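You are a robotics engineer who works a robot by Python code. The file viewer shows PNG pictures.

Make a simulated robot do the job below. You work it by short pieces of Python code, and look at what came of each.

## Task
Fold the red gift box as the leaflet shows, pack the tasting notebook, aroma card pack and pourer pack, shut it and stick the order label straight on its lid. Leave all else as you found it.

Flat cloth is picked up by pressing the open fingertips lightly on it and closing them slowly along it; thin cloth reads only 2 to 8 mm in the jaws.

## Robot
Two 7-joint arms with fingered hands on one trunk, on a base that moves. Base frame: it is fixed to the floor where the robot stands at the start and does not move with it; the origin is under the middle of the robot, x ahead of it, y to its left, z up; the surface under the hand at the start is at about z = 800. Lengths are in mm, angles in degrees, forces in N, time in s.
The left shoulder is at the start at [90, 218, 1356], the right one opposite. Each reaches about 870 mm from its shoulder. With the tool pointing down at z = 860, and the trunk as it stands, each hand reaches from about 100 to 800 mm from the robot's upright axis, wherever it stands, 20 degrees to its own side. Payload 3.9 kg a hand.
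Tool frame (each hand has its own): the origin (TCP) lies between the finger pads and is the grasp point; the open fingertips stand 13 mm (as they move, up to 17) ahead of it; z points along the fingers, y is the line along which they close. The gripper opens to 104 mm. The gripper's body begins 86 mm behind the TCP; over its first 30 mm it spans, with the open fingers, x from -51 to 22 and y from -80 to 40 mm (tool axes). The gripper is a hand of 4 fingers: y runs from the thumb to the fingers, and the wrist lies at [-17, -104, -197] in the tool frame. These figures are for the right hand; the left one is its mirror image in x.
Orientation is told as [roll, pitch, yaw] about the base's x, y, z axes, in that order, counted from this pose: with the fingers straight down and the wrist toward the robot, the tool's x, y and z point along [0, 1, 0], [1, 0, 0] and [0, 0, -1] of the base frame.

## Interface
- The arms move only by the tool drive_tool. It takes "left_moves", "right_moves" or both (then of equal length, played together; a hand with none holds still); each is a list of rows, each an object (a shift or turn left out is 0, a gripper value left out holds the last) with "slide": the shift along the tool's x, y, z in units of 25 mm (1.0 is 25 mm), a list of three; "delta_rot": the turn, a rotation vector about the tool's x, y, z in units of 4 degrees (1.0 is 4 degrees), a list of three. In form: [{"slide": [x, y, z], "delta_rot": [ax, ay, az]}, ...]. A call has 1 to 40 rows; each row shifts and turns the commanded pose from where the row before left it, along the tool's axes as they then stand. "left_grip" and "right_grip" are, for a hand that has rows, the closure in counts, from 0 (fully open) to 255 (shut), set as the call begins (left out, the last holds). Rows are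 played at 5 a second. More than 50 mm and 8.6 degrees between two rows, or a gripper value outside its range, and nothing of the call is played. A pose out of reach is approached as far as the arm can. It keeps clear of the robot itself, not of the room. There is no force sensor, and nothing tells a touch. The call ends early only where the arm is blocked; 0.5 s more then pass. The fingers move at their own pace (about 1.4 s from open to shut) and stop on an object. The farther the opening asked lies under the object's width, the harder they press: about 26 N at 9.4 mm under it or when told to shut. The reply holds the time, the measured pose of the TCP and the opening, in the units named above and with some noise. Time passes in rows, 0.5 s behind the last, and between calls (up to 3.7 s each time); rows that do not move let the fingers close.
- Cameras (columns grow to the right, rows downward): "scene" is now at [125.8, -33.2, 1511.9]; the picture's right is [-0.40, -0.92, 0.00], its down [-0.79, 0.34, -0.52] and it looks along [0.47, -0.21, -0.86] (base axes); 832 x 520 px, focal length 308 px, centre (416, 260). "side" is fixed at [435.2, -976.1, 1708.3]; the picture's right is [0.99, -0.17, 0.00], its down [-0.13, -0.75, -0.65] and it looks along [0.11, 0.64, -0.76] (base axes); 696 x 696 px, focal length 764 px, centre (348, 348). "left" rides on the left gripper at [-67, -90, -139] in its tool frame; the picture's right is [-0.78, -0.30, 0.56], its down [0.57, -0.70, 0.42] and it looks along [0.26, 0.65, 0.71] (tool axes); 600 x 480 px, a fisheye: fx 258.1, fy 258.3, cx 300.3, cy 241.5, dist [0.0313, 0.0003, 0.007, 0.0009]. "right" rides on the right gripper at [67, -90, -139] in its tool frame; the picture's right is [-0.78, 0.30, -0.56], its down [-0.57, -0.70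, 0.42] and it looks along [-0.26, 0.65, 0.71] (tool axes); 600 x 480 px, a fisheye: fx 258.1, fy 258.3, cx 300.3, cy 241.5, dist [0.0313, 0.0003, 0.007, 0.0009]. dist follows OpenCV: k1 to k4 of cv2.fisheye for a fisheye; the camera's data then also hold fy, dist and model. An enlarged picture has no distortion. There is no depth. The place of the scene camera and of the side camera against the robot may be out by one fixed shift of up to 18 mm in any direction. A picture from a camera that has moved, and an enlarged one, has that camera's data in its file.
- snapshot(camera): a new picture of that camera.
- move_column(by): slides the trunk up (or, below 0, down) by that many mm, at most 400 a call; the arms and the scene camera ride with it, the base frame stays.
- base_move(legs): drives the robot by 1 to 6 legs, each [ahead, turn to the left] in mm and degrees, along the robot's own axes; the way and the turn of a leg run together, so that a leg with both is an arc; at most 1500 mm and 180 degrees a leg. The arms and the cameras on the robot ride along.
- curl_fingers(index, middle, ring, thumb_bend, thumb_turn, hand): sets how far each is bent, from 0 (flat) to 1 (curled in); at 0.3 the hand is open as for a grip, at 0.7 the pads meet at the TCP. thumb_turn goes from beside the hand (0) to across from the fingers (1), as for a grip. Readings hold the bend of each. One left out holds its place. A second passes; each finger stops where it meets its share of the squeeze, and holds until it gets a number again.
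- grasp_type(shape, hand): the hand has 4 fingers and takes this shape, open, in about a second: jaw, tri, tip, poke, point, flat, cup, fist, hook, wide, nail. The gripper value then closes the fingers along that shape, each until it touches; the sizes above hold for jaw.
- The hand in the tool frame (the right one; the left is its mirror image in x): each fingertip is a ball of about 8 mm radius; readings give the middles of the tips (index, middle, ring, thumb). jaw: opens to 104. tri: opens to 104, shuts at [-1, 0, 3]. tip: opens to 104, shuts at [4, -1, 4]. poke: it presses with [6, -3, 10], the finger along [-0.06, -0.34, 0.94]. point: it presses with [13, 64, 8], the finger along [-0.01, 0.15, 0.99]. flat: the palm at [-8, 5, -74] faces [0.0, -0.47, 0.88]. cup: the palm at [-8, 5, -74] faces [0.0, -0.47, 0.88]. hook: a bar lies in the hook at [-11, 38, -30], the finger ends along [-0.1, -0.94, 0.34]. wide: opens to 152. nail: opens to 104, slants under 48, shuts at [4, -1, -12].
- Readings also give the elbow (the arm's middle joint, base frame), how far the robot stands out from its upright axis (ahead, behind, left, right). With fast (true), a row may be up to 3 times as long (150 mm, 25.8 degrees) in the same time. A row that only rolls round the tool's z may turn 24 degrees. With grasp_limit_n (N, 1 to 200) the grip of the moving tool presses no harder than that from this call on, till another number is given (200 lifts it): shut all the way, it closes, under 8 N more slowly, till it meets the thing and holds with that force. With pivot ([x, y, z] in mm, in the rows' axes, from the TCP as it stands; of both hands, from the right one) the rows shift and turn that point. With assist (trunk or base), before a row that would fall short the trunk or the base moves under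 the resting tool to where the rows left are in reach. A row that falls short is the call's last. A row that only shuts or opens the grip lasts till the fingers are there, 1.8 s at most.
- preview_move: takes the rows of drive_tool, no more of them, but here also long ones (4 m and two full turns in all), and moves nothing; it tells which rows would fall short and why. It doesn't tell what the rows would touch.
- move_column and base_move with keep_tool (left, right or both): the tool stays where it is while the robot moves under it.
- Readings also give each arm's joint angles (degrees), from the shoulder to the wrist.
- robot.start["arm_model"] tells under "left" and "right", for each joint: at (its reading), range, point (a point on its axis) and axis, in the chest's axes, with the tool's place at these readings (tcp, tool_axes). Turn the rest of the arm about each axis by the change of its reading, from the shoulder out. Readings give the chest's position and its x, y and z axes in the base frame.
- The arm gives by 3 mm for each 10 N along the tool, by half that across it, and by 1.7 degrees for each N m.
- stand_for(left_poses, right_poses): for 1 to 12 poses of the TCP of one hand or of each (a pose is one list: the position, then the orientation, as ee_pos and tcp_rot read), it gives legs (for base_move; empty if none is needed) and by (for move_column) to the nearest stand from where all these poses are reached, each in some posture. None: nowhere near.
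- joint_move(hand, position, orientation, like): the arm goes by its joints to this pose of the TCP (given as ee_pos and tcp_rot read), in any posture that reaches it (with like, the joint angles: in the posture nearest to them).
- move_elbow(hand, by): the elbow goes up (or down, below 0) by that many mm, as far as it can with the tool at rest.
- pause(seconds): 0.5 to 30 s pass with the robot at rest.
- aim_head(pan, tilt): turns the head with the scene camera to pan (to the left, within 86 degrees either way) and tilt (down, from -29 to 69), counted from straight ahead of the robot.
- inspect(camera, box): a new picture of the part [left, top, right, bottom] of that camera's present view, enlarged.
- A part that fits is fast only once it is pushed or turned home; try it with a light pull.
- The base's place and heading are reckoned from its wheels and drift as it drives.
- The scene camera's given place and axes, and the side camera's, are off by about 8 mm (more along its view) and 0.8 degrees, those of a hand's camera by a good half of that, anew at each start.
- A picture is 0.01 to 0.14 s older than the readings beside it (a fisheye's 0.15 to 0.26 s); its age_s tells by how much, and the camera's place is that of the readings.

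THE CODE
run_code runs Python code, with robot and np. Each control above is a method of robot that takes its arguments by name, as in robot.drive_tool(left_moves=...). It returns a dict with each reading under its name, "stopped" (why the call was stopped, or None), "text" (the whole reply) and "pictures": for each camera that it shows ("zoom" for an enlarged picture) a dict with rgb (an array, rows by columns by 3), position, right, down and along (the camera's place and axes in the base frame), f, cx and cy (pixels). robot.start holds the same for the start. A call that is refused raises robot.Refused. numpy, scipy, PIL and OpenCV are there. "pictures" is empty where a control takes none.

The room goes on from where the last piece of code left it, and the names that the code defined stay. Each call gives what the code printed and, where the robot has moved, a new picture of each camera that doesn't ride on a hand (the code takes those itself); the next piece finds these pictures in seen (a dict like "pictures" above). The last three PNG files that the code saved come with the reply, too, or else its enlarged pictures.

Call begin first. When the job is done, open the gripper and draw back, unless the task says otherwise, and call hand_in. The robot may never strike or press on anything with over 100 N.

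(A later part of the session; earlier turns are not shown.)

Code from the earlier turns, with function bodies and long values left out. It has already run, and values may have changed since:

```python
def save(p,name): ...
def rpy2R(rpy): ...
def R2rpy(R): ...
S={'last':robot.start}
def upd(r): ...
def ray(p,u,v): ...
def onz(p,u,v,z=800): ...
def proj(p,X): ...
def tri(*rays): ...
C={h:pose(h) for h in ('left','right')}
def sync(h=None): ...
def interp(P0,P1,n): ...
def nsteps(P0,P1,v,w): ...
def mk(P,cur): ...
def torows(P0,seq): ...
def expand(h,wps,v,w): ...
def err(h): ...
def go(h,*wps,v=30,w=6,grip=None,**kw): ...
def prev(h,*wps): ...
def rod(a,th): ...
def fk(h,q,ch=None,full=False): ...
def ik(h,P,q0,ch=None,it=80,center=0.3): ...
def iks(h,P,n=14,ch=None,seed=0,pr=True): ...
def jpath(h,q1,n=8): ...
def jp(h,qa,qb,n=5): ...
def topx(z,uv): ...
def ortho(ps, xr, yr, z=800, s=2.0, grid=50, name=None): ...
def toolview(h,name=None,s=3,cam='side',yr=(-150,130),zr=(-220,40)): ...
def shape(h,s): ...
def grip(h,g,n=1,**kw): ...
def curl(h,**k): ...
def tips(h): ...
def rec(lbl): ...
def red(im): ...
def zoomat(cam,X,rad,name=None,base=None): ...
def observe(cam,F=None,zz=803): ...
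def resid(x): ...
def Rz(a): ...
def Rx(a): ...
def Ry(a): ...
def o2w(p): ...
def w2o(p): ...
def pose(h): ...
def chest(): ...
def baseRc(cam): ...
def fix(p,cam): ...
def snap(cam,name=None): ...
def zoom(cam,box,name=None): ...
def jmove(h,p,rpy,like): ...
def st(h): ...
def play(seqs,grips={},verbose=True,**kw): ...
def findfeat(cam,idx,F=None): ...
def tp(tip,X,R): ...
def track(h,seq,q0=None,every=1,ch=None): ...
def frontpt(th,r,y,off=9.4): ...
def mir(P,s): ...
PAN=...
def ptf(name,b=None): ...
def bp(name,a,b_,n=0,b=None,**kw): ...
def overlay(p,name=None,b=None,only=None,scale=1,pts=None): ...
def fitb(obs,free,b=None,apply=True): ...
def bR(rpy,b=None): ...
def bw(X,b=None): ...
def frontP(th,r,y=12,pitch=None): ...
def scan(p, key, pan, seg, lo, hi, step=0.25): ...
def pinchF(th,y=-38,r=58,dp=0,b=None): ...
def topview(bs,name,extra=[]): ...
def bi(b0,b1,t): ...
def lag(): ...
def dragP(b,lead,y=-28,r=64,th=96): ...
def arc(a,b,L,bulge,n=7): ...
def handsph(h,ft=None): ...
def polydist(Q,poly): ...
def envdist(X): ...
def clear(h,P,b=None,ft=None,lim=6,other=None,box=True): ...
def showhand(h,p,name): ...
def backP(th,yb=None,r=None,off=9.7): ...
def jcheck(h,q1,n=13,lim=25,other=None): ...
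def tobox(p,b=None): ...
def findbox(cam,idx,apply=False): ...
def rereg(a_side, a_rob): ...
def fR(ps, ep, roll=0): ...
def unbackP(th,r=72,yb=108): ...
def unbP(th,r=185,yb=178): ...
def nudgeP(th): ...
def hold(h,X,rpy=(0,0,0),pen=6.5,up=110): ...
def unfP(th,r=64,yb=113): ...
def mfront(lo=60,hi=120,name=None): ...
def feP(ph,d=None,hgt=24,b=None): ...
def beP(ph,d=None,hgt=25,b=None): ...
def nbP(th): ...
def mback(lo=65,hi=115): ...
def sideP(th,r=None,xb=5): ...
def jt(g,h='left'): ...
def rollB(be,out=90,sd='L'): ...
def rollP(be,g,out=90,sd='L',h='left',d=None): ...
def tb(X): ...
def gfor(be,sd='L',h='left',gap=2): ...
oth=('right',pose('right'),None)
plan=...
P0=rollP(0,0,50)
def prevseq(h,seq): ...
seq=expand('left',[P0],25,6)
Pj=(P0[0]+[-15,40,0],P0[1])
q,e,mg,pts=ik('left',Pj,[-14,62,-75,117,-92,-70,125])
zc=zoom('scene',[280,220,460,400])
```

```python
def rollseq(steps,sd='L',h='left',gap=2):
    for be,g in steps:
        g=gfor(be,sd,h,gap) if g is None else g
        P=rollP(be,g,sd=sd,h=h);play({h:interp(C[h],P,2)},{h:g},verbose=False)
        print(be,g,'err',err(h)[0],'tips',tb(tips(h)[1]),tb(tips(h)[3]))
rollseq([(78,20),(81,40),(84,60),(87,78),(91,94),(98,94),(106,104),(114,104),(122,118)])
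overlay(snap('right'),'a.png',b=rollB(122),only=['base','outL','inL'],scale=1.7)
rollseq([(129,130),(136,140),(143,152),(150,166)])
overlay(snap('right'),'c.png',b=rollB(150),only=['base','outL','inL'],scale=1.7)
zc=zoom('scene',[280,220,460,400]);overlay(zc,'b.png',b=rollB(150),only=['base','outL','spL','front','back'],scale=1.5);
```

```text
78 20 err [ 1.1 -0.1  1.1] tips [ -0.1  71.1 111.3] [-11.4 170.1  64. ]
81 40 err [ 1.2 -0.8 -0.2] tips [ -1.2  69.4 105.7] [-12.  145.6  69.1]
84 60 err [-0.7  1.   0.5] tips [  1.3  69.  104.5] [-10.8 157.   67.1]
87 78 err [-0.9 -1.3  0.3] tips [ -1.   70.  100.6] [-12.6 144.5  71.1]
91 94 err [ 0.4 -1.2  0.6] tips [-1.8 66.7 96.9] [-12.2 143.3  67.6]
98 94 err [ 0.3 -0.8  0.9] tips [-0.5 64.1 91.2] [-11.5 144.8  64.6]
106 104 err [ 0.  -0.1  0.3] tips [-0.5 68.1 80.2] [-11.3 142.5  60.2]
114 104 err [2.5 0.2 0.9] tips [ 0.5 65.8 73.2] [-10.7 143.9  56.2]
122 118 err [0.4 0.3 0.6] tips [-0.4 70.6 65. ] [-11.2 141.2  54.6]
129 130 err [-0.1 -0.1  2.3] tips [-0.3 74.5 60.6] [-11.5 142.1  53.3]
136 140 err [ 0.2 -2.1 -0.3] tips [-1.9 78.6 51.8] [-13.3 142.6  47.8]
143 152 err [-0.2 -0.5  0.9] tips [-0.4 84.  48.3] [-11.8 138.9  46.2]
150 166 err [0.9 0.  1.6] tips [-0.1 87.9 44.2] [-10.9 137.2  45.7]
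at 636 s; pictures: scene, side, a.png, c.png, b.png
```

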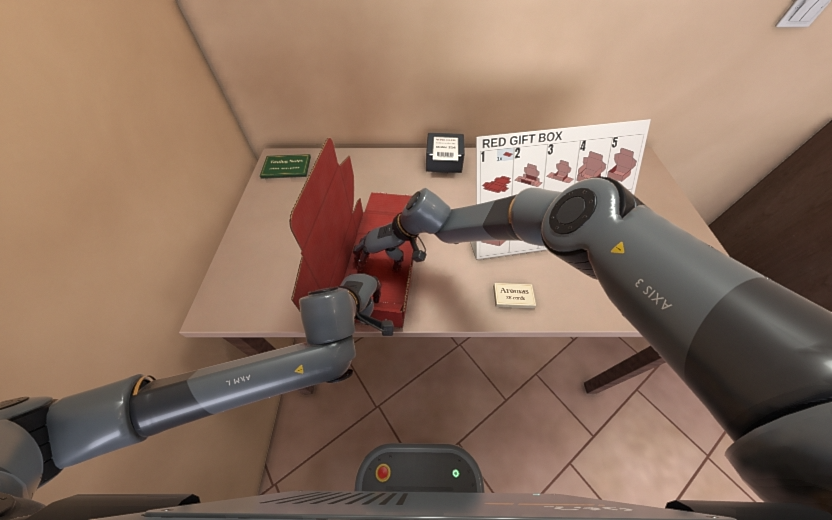

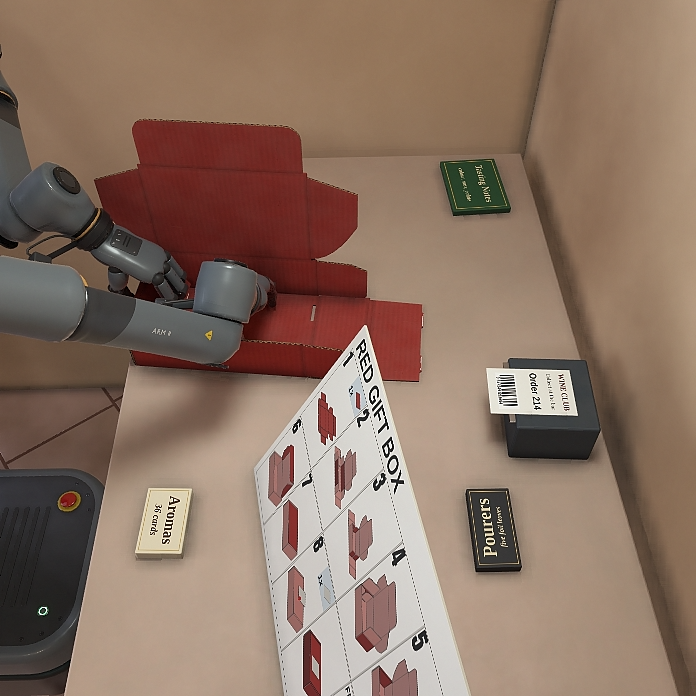

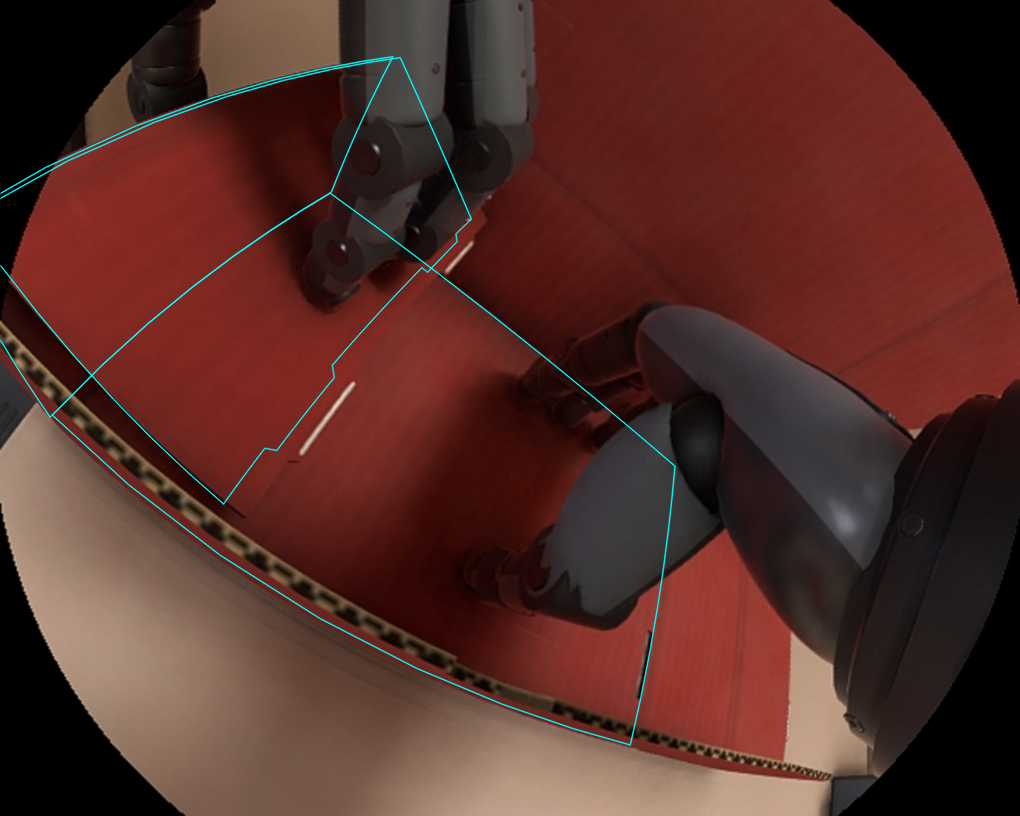

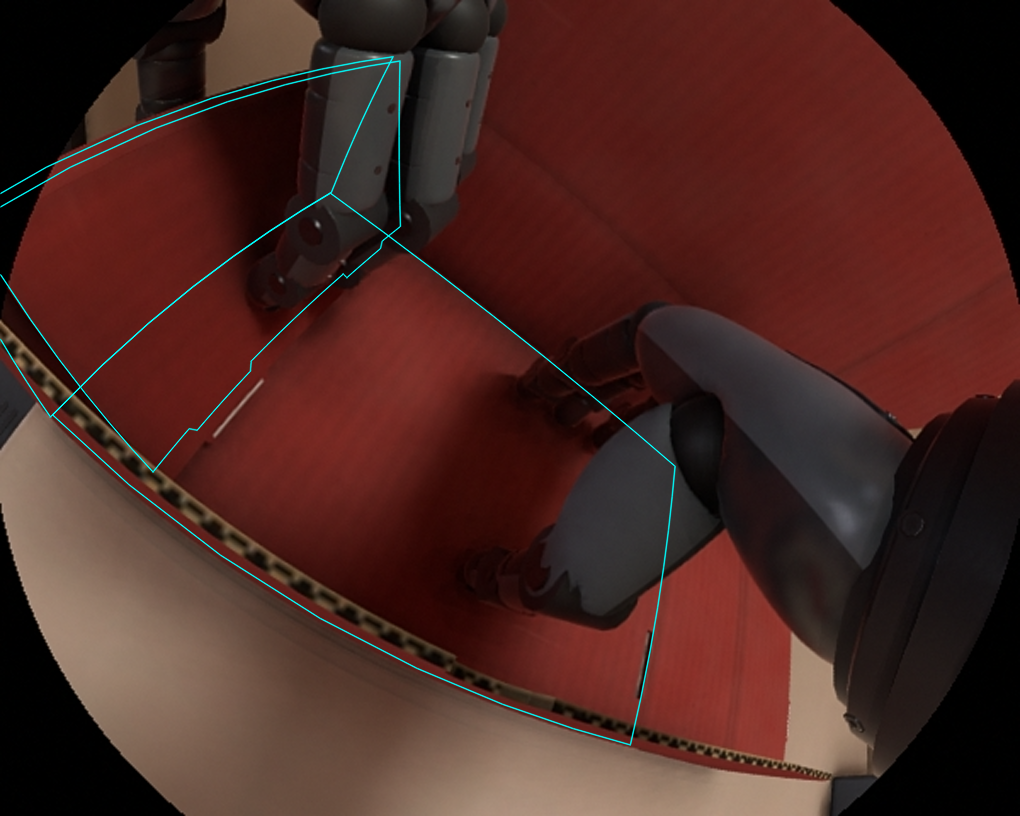

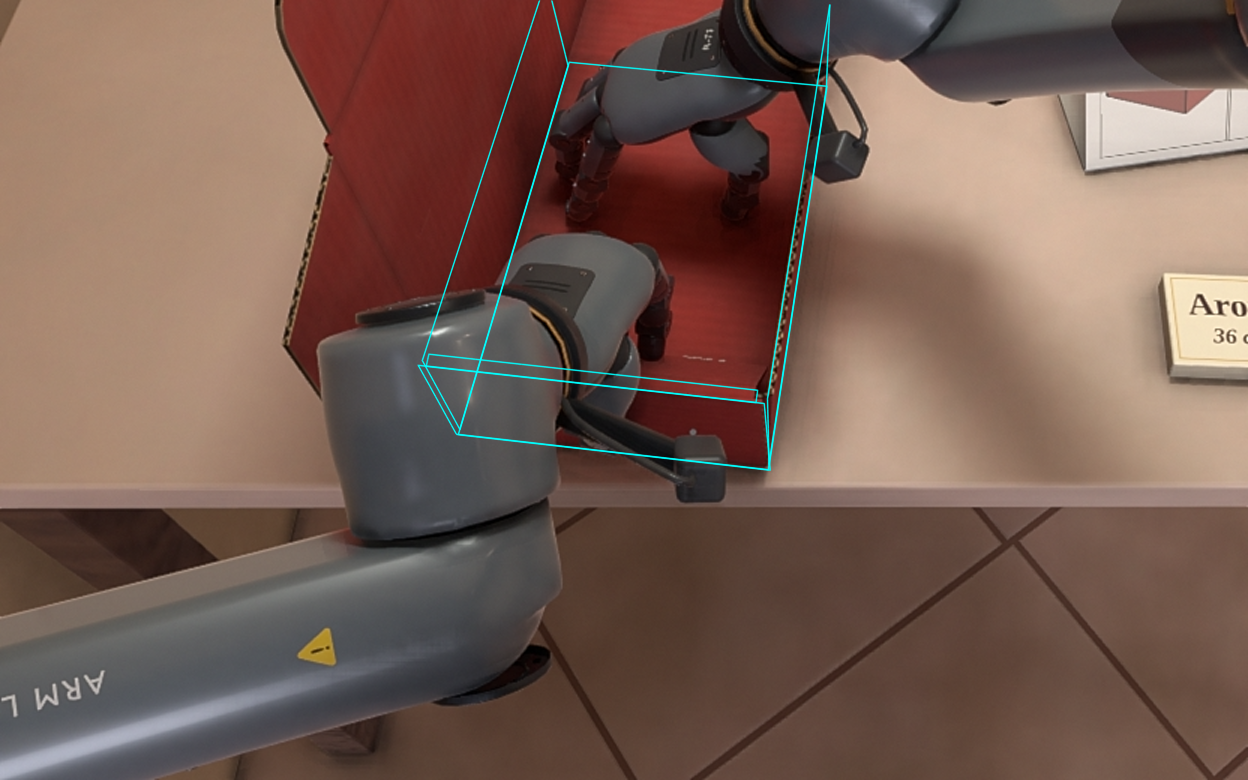

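```python
import inspect as _ins
st('left');st('right')
p=snap('right','r.png');z=zoomat('side',bw([0,100,40]),200,'s.png');q=snap('scene','sc.png')
```

```text
left [-111.8  -61.7   48.1] [ 0.2  0.3 -6.2] err [0.9 0.  1.6] [ 0.2  0.3 -0.1] w 36.1 | q [16, 53, -65, 121, -1, -64, 74] elb [-399.  253.  302.] t 635.7
right [ 27.  -77.1  13.1] [-0.  -0.1 84.1] err [-0.  -1.5  5.6] [ 0.1 -0.  -0.1] w 76.2 | q [77, 10, -129, 44, 7, 30, 83] elb [-187. -366.  408.] t 635.7
at 636 s; pictures: r.png, s.png, sc.png
```

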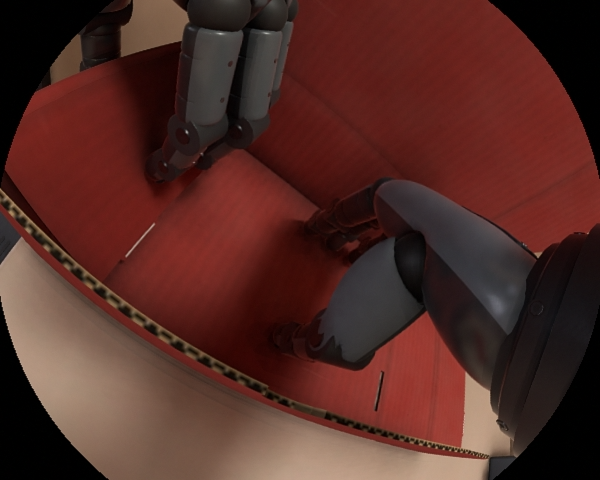

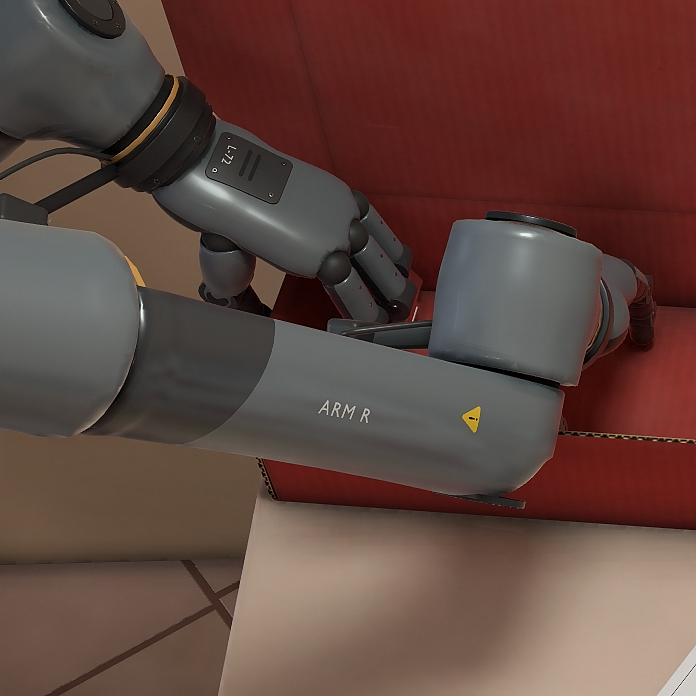

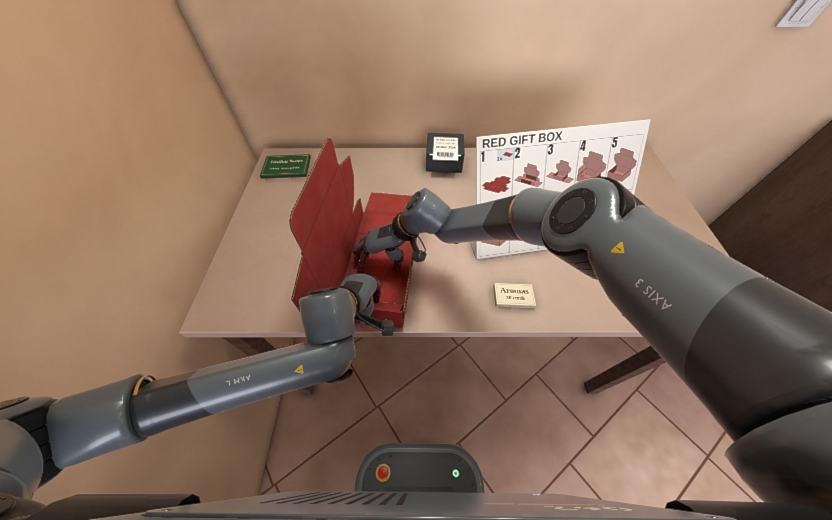

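```python
rollseq([(157,180),(165,194)])
p=snap('right');z=zoom('right',[60,90,330,300],'z.png')
overlay(z,'zo.png',b=rollB(165),only=['inL','base','outL'])
```

```text
157 180 err [-1.   0.1  0. ] tips [-0.4 97.2 39.2] [-12.  137.6  40.3]
165 194 err [ 1.2 -1.5  0.7] tips [ -1.8 100.   36.4] [-11.  136.7  38.9]
at 637 s; pictures: scene, side, z.png, zo.png
```

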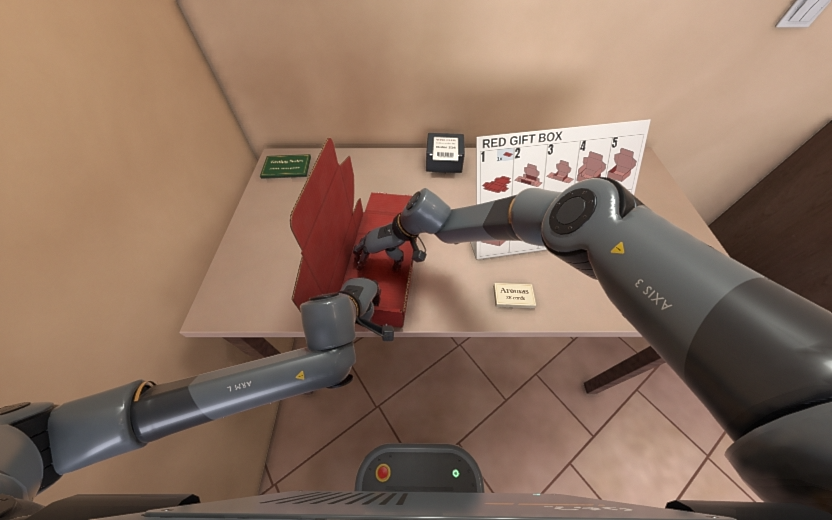

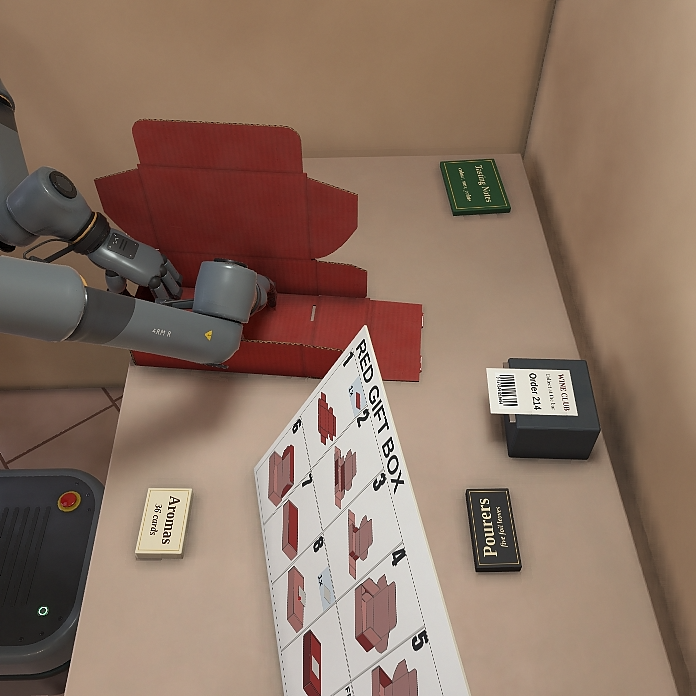

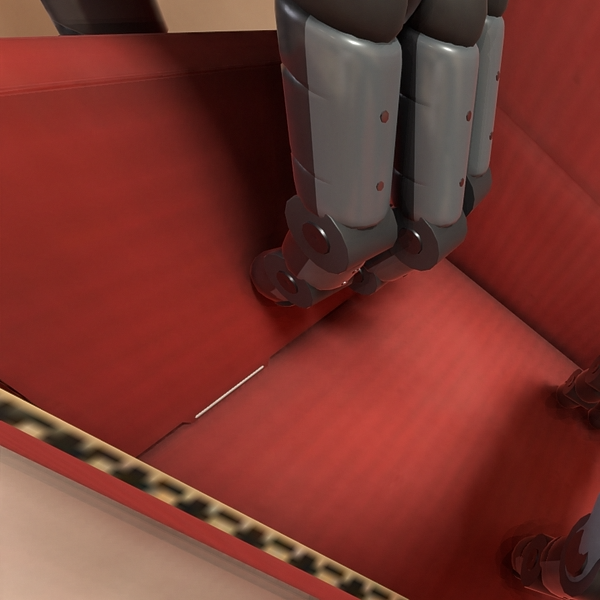

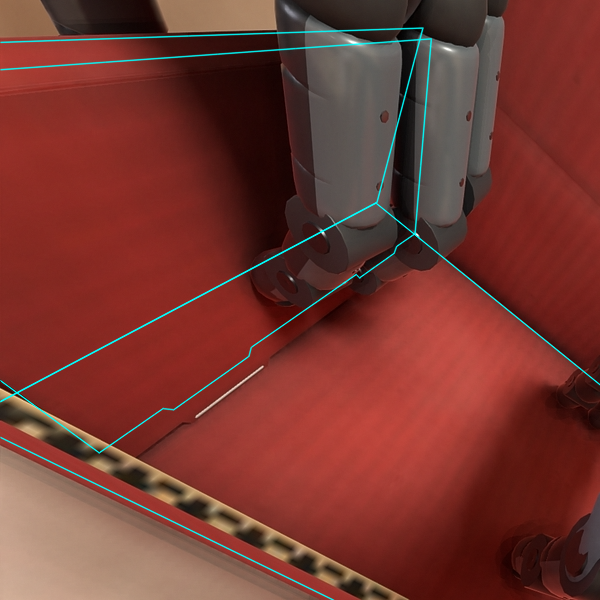

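```python
rollseq([(170,206),(175,220)])
z=zoom('right',[60,90,330,300],'z.png');st('left');st('right')
overlay(z,'zo.png',b=rollB(175),only=['inL','base','outL'])
```

```text
170 206 err [ 2.3 -1.4  2.1] tips [ -1.6 101.   36.7] [-10.8 136.4  37.9]
175 220 err [ 4.  -1.6  2.9] tips [ -1.5 102.9  37.3] [-10.9 136.6  37.9]
left [-119.1  -62.2   40. ] [ 0.1 -0.3 -6.2] err [ 4.  -1.6  2.9] [ 0.1 -0.3 -0.1] w 20.8 | q [14, 52, -65, 121, -4, -63, 75] elb [-407.  257.  298.] t 639.3
right [ 27.  -77.1  13.1] [-0.  -0.1 84.1] err [-0.  -1.5  5.6] [ 0.1 -0.  -0.1] w 76.2 | q [77, 10, -129, 44, 7, 30, 83] elb [-186. -366.  409.] t 639.3
at 639 s; pictures: scene, side, z.png, zo.png
```

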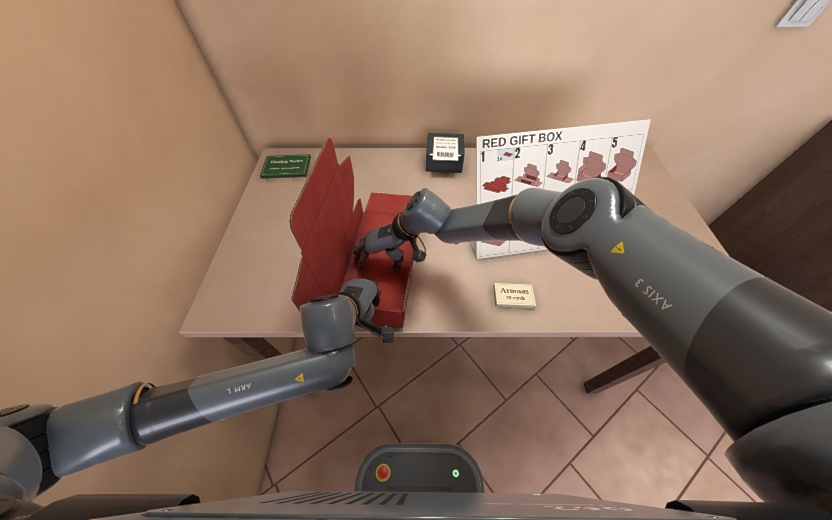

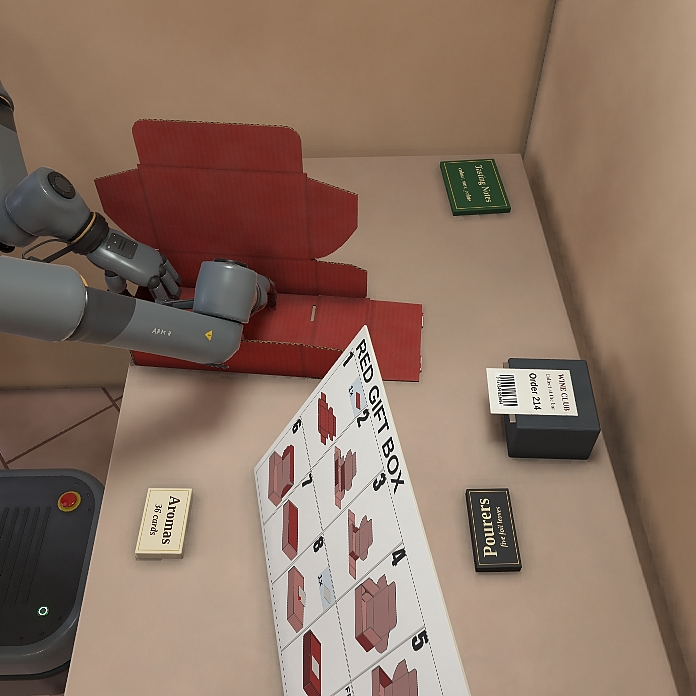

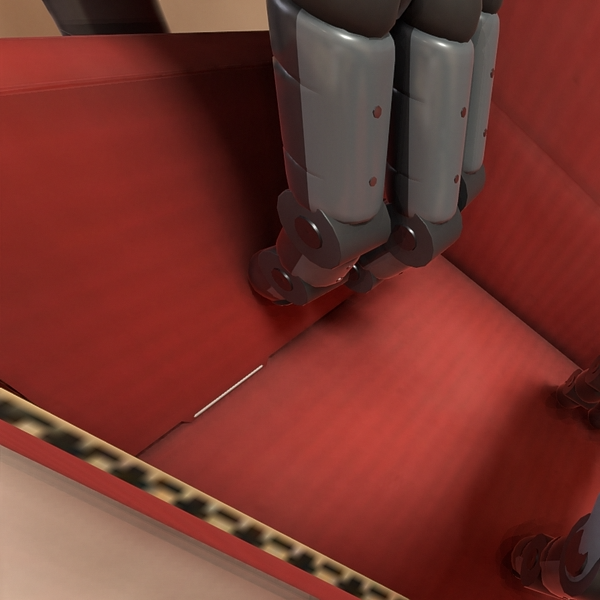

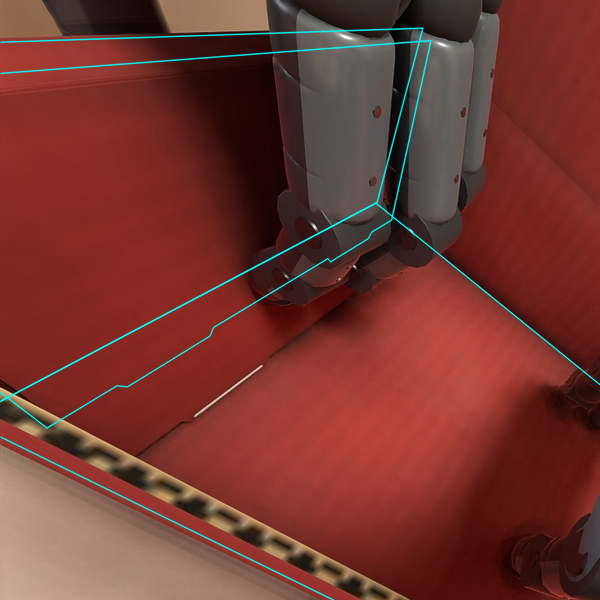

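```python
z2=zoom('right',[95,205,175,285],'z2.png')
z3=zoom('right',[0,30,240,270],'z3.png')
overlay(z3,'z3o.png',b=rollB(160),only=['inL','base','outL','spL','front','feL'])
print(S['last']['text'])
```

```text
t: 639.3
left_ee_pos: [261.0, -125.0, 841.0]
left_tcp_rot: [0.1, -0.3, -15.1]
left_gripper_width: 20.8
left_shape: jaw
left_bend: [0.62, 0.62, 0.62, 0.63, 1.0]
left_fingertips: [[-7.7, 19.1, 3.2], [10.7, 18.8, 2.8], [31.3, 18.8, 0.1], [1.3, -14.8, 2.0]]
left_joint angles: [14.0, 52.3, -65.4, 120.9, -3.8, -63.3, 75.0]
left_elbow: [25.8, 234.7, 1099.4]
right_ee_pos: [403.1, -162.3, 814.1]
right_tcp_rot: [0.0, -0.1, 75.2]
right_gripper_width: 76.2
right_shape: fingers
right_bend: [0.31, 0.3, 0.3, 0.6, 1.0]
right_fingertips: [[12.0, 57.4, 3.2], [-11.1, 60.1, 3.1], [-34.8, 59.7, 0.6], [0.5, -31.9, 1.9]]
right_joint angles: [77.4, 10.5, -129.2, 44.1, 7.2, 29.6, 83.4]
right_elbow: [148.5, -414.6, 1210.5]
left joints allow a turn about the tool's z of: [70.0, -90.0]
trunk travel left (down, up): [-740.0, 200.0]
robot x, y, heading: [-182.8, -177.2, -8.5]
stands out: [632.0, 238.0, 502.0, 289.0]
chest position: [-185.3, -175.1, 1288.1]
chest axes: [[0.9893, -0.1457, 0.0012], [0.1457, 0.9893, 0.0003], [-0.0012, -0.0002, 1.0]]
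head pan, tilt: [-0.1, 55.0]
at 639 s; pictures: z2.png, z3.png, z3o.png
```

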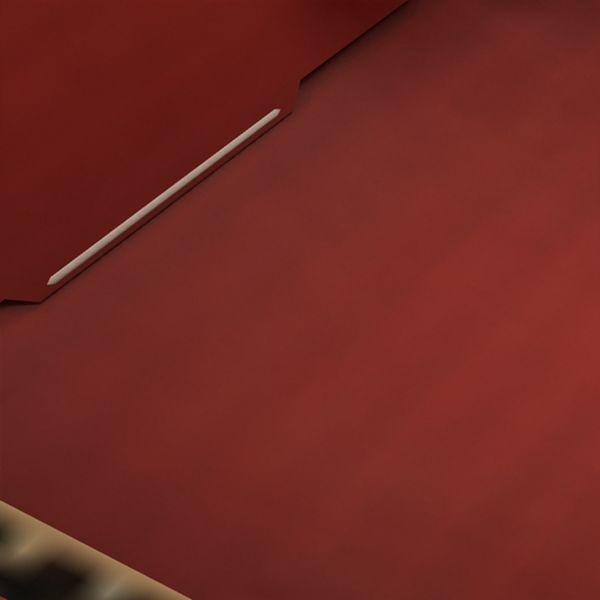

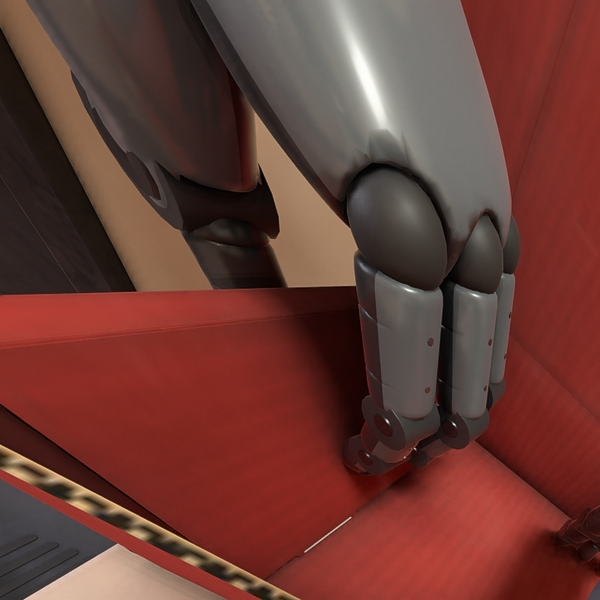

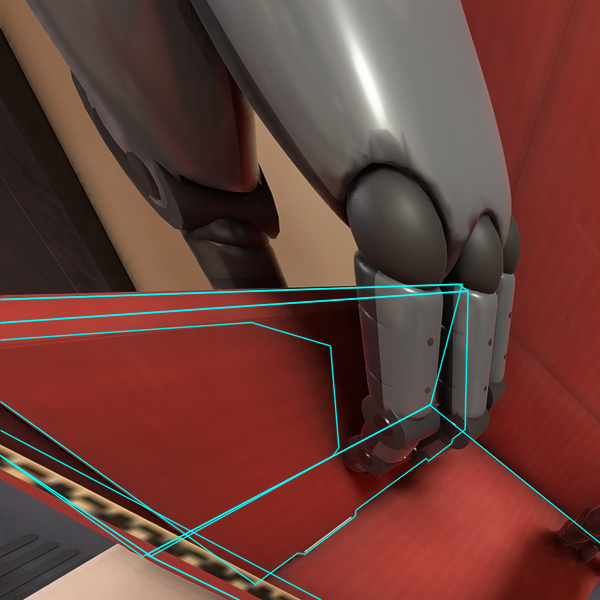

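```python
print(tb(C['left'][0]),tb(pose('left')[0]))
for zz in (30,25,20,15):
    print(zz,clear('left',(bw([-12,124,zz]),C['left'][1]),b=rollB(170),ft=jt(220),lim=3))
P=C['left']
play({'left':interp(P,(P[0]+[0,0,4],P[1]),3)},{'left':255},grasp_limit_n=200)
print(tb(tips('left')[1]),tb(tips('left')[3]))
P=C['left']
play({'left':interp(P,(P[0]+[0,0,3],P[1]),3)})
print(tb(tips('left')[1]),tb(tips('left')[3]))
z=zoom('right',[60,90,330,300],'z.png')
```

```text
[-11.  125.9  37.1] [-12.2 121.8  40. ]
30 {'thtip/outL': 0, 'idxtip/inL': -5, 'midtip/inL': -4, 'ringtip/inL': -2}
25 {'thtip/outL': 0, 'idxtip/inL': -5, 'midtip/inL': -5, 'ringtip/inL': -3}
20 {'thtip/outL': 0, 'idx/inL': 3, 'idxtip/inL': -6, 'midtip/inL': -6, 'ringtip/inL': -4}
15 {'midtip/table': 2, 'idxtip/base': 1, 'midtip/base': -1, 'thtip/outL': 0, 'idx/inL': 2, 'idxtip/inL': -7, 'midtip/inL': -7, 'ringtip/inL': -5}
left [-120.2  -60.5   41.8] [ 0.1 -0.2 -6.2] err [2.9 0.  0.7] [ 0.1 -0.2 -0.1] w 20.3 | q [14, 52, -65, 121, -4, -64, 75] elb [-407.  256.  300.] t 640.2
[ -0.  104.2  39.1] [ -9.5 136.2  39.9]
left [-122.2  -59.    40.8] [ 0.1  0.1 -6.1] err [ 0.8  1.5 -3.3] [ 0.1  0.1 -0. ] w 19.6 | q [14, 53, -65, 122, -3, -64, 75] elb [-407.  253.  300.] t 641.1
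[  1.3 106.4  38. ] [ -8.4 137.5  38.2]
at 642 s; pictures: scene, side, z.png
```

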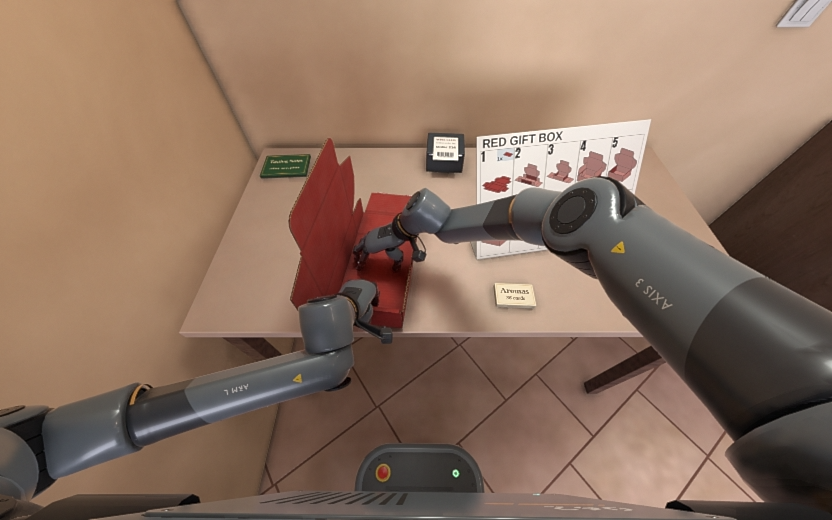

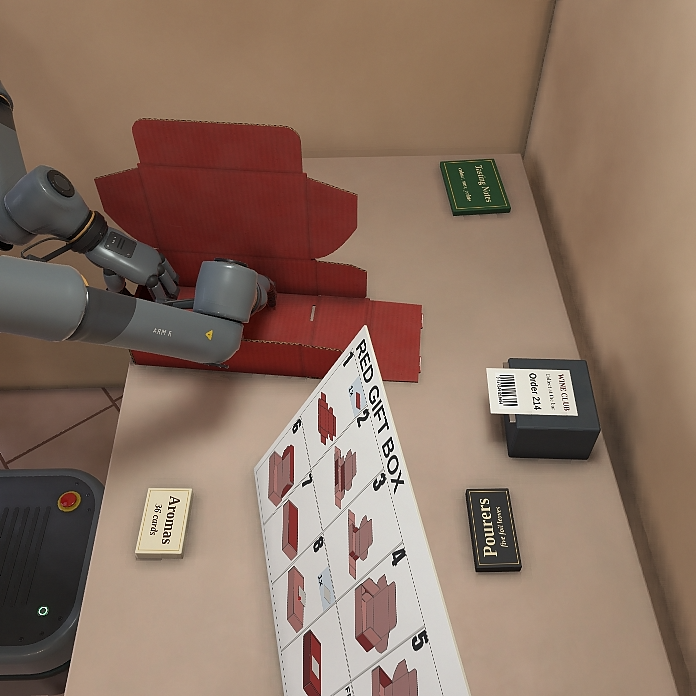

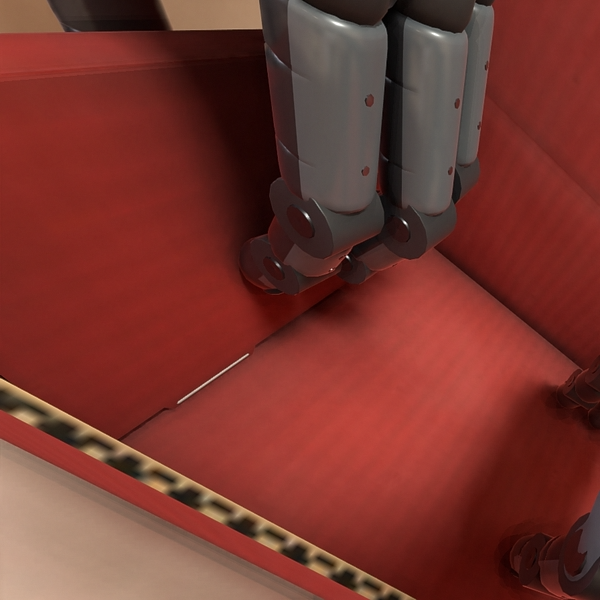

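```python
P=C['left']
play({'left':interp(P,(P[0]+[1,0,-3],P[1]),3)})
pl=snap('left','l.png')
z1=zoomat('left',bw([-60,125,70]),60,'z1.png',base=pl)
z2=zoom('right',[85,195,165,275],'z2.png')
print(PAN['inL'],PAN['feL'],PAN['spL'],PAN['outL'])
```

```text
left [-122.   -59.4   40.7] [ 0.1  0.  -6. ] err [ 0.1  1.2 -0.4] [ 0.1 -0.   0.1] w 14.2 | q [14, 53, -65, 121, -3, -64, 75] elb [-406.  255.  300.] t 644.2
('spL', (0, 219), (1, 0, 0), [(-81.5, 219), (-78.5, 299), (-61, 299), (-59, 302), (-31, 302), (-29, 299), (29, 299), (31, 302), (59, 302), (61, 299), (78.5, 299), (81.5, 219)]) ('front', (0, 128), (1, 0, 0), [(-87.5, 128), (-87.5, 204), (-91.5, 208.5), (-147.5, 208.5), (-159.5, 183), (-163, 128)]) ('outL', (0, 213), (1, 0, 0), [(-81.5, 213), (-81.5, 219), (81.5, 219), (81.5, 213)]) ('base', (0, 131), (1, 0, 0), [(-85.5, 131), (-85.5, 213), (85.5, 213), (85.5, 131)])
at 644 s; pictures: scene, side, l.png, z1.png, z2.png
```

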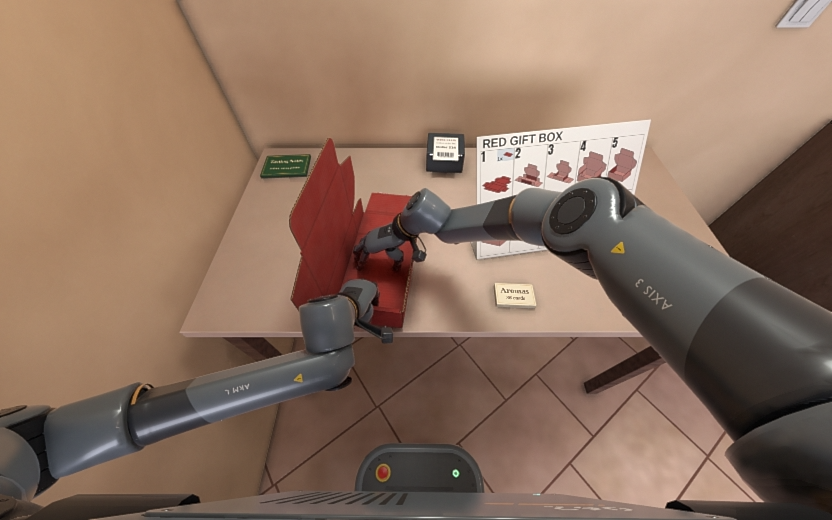

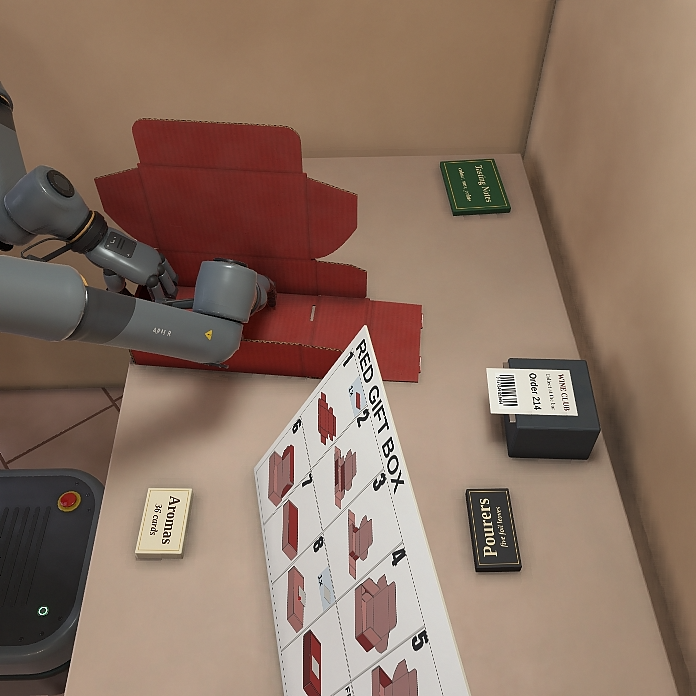

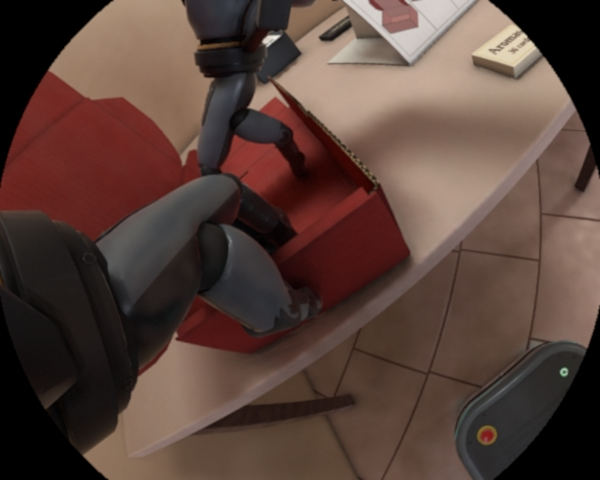

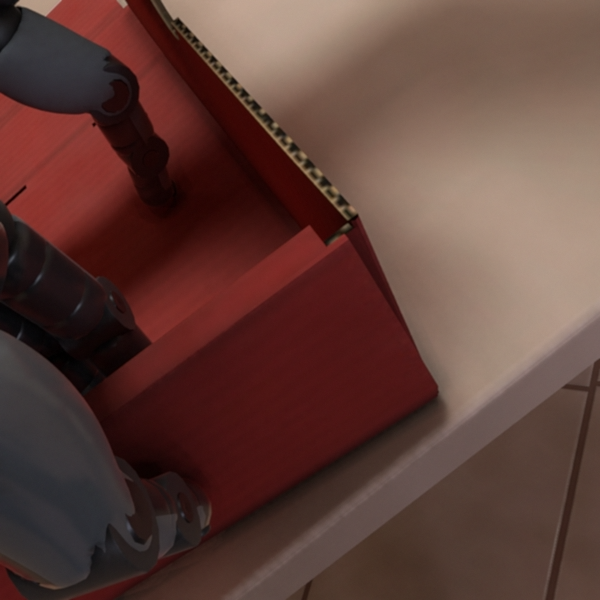

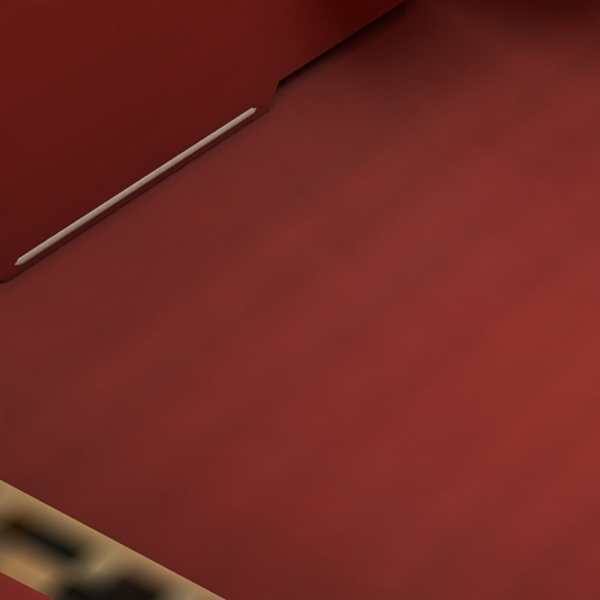

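```python
for i in range(3):
    upd(robot.pause(seconds=1.0));print(S['last']['left_gripper_width'],tb(tips('left')[1]),tb(tips('left')[3]),err('left')[0])
z=zoom('right',[40,80,310,290],'z.png')
z2=zoom('right',[75,185,155,265],'z2.png')
```

```text
13.9 [  1.6 110.8  37.5] [ -8.8 137.3  38.1] [-0.   1.1 -0.4]
13.0 [  1.  112.2  37.5] [ -9.2 137.5  38.4] [-0.3  1.  -0.5]
12.9 [  0.9 112.5  37.4] [ -9.3 137.8  38.3] [-0.6  0.9 -0.6]
at 647 s; pictures: scene, side, z.png, z2.png
```

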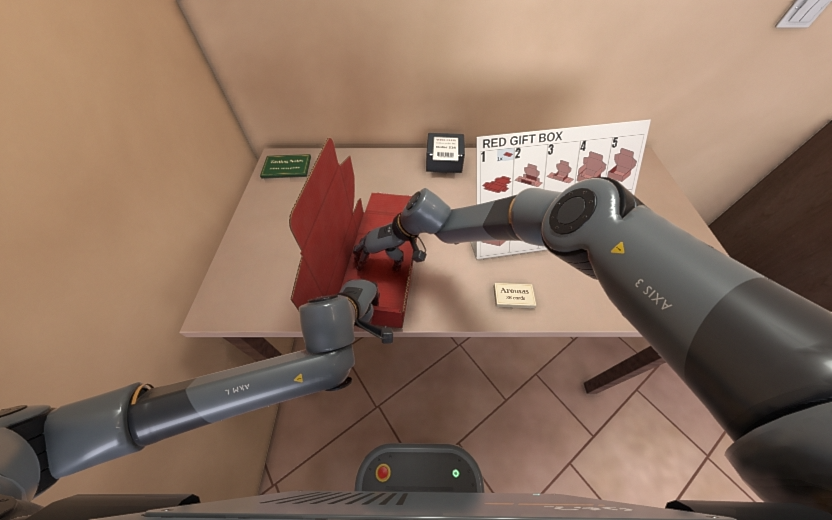

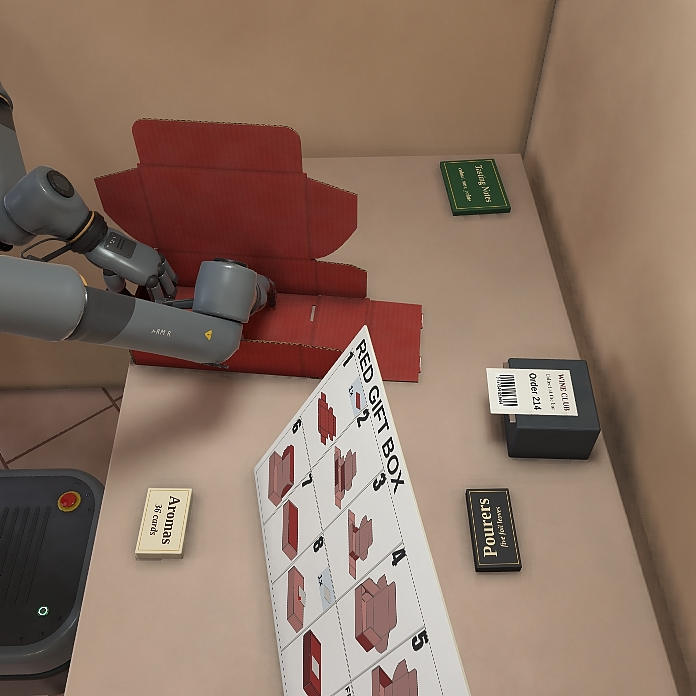

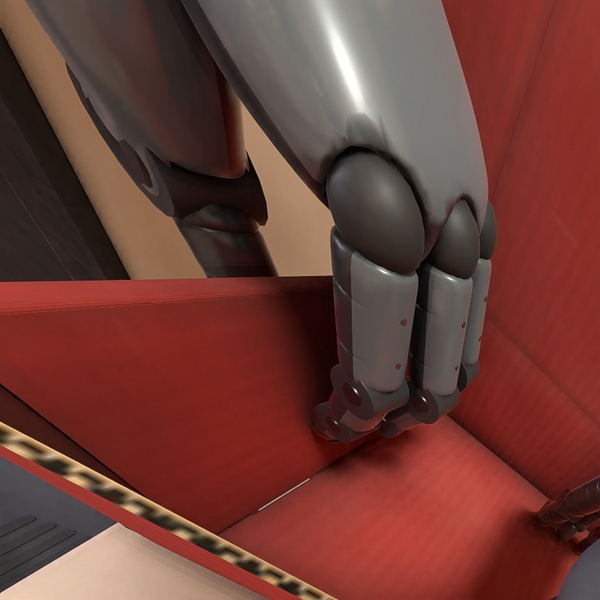

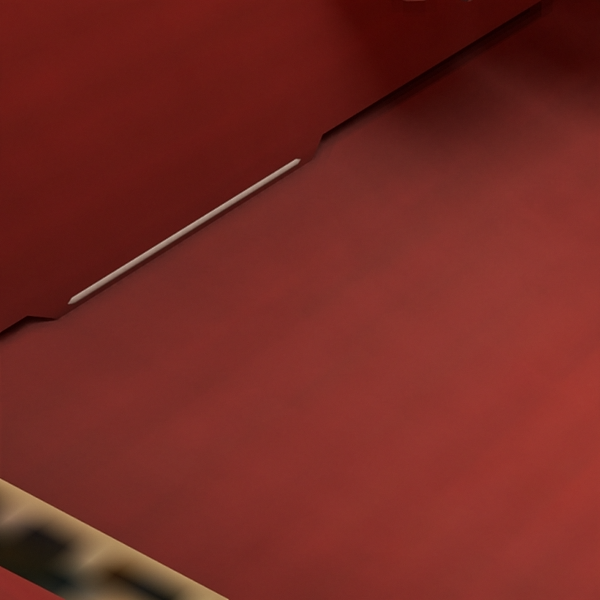

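```python
def rep(h='left'): print('w',S['last'][h+'_gripper_width'],tb(tips(h)[1]),tb(tips(h)[3]),'err',err(h)[0])
P=C['left']
for k in range(2):
    play({'left':interp(P,(P[0]+[-1,0,3],P[1]),2)+[(P[0]+[-1,0,3],P[1])]*2},verbose=False);rep()
    play({'left':interp(C['left'],(P[0]+[-1,0,-1],P[1]),2)+[(P[0]+[-1,0,-1],P[1])]*2},verbose=False);rep()
z=zoom('right',[40,80,310,290],'z.png')
z2=zoom('right',[75,185,155,265],'z2.png')
```

```text
w 8.8 [  0.1 114.8  41.7] [-11.9 136.1  40.5] err [-0.7 -0.6 -1.6]
w 8.4 [  1.6 114.1  40.3] [-10.4 135.4  39.1] err [0.1 0.8 1. ]
w 8.3 [  0.  114.6  41.3] [-11.3 134.9  42.9] err [ 0.6 -0.1  0.8]
w 8.4 [  0.1 116.6  37.1] [-10.3 137.1  38.8] err [-1.4  0.2  0.6]
at 652 s; pictures: scene, side, z.png, z2.png
```

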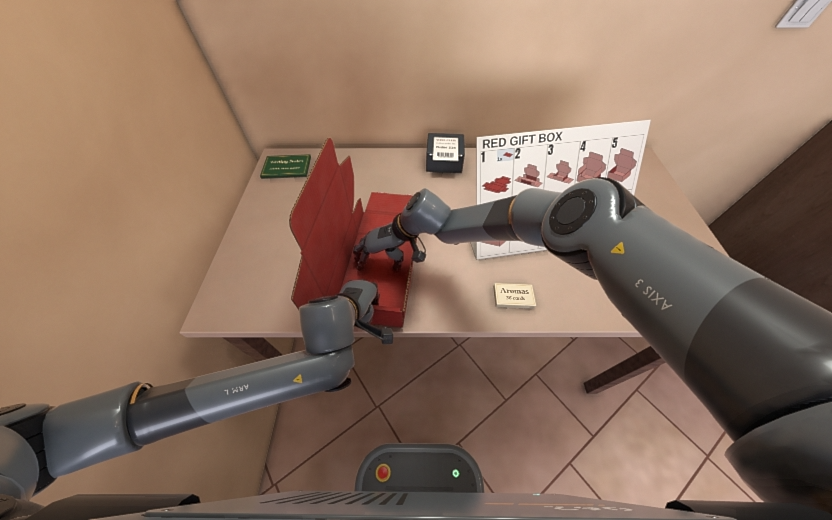

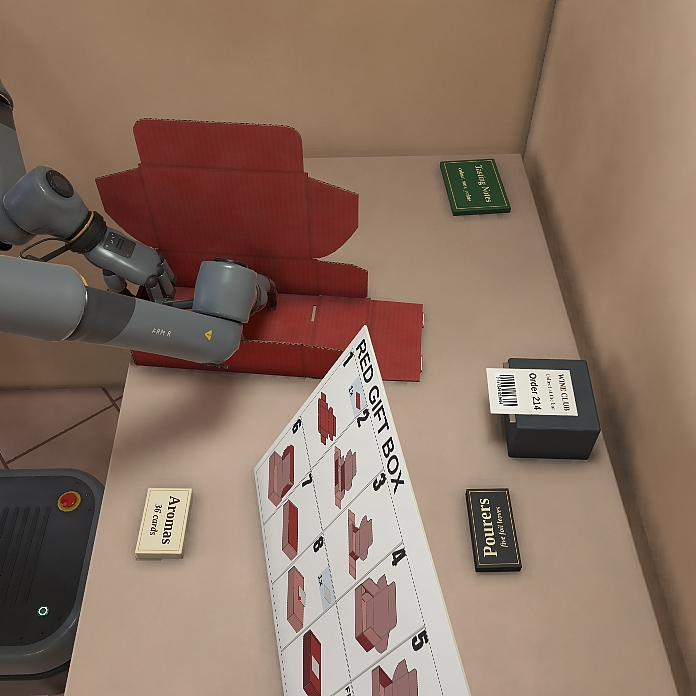

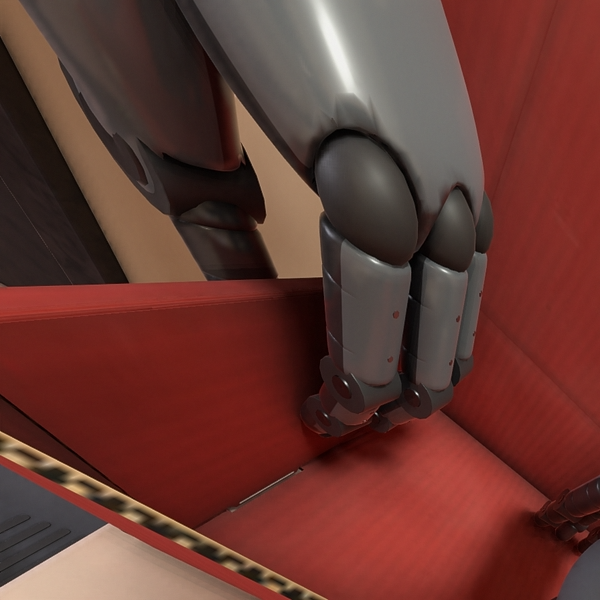

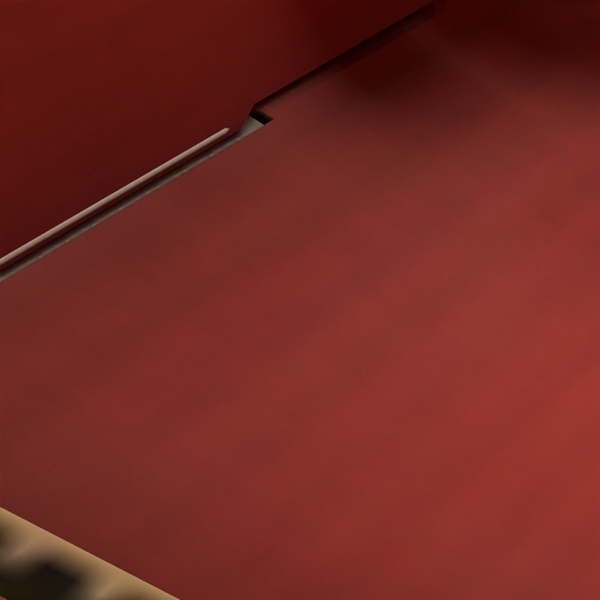

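```python
P=C['left']
play({'left':interp(P,(P[0]+[-1,0,-3],P[1]),3)+[(P[0]+[-1,0,-3],P[1])]*3},verbose=False);rep()
z2=zoom('right',[55,175,135,255],'z2.png')
z3=zoom('right',[150,110,250,210],'z3.png')
```

```text
w 8.4 [  0.1 115.2  39.3] [-10.1 135.3  39.5] err [1.4 0.1 4.3]
at 653 s; pictures: scene, side, z2.png, z3.png
```

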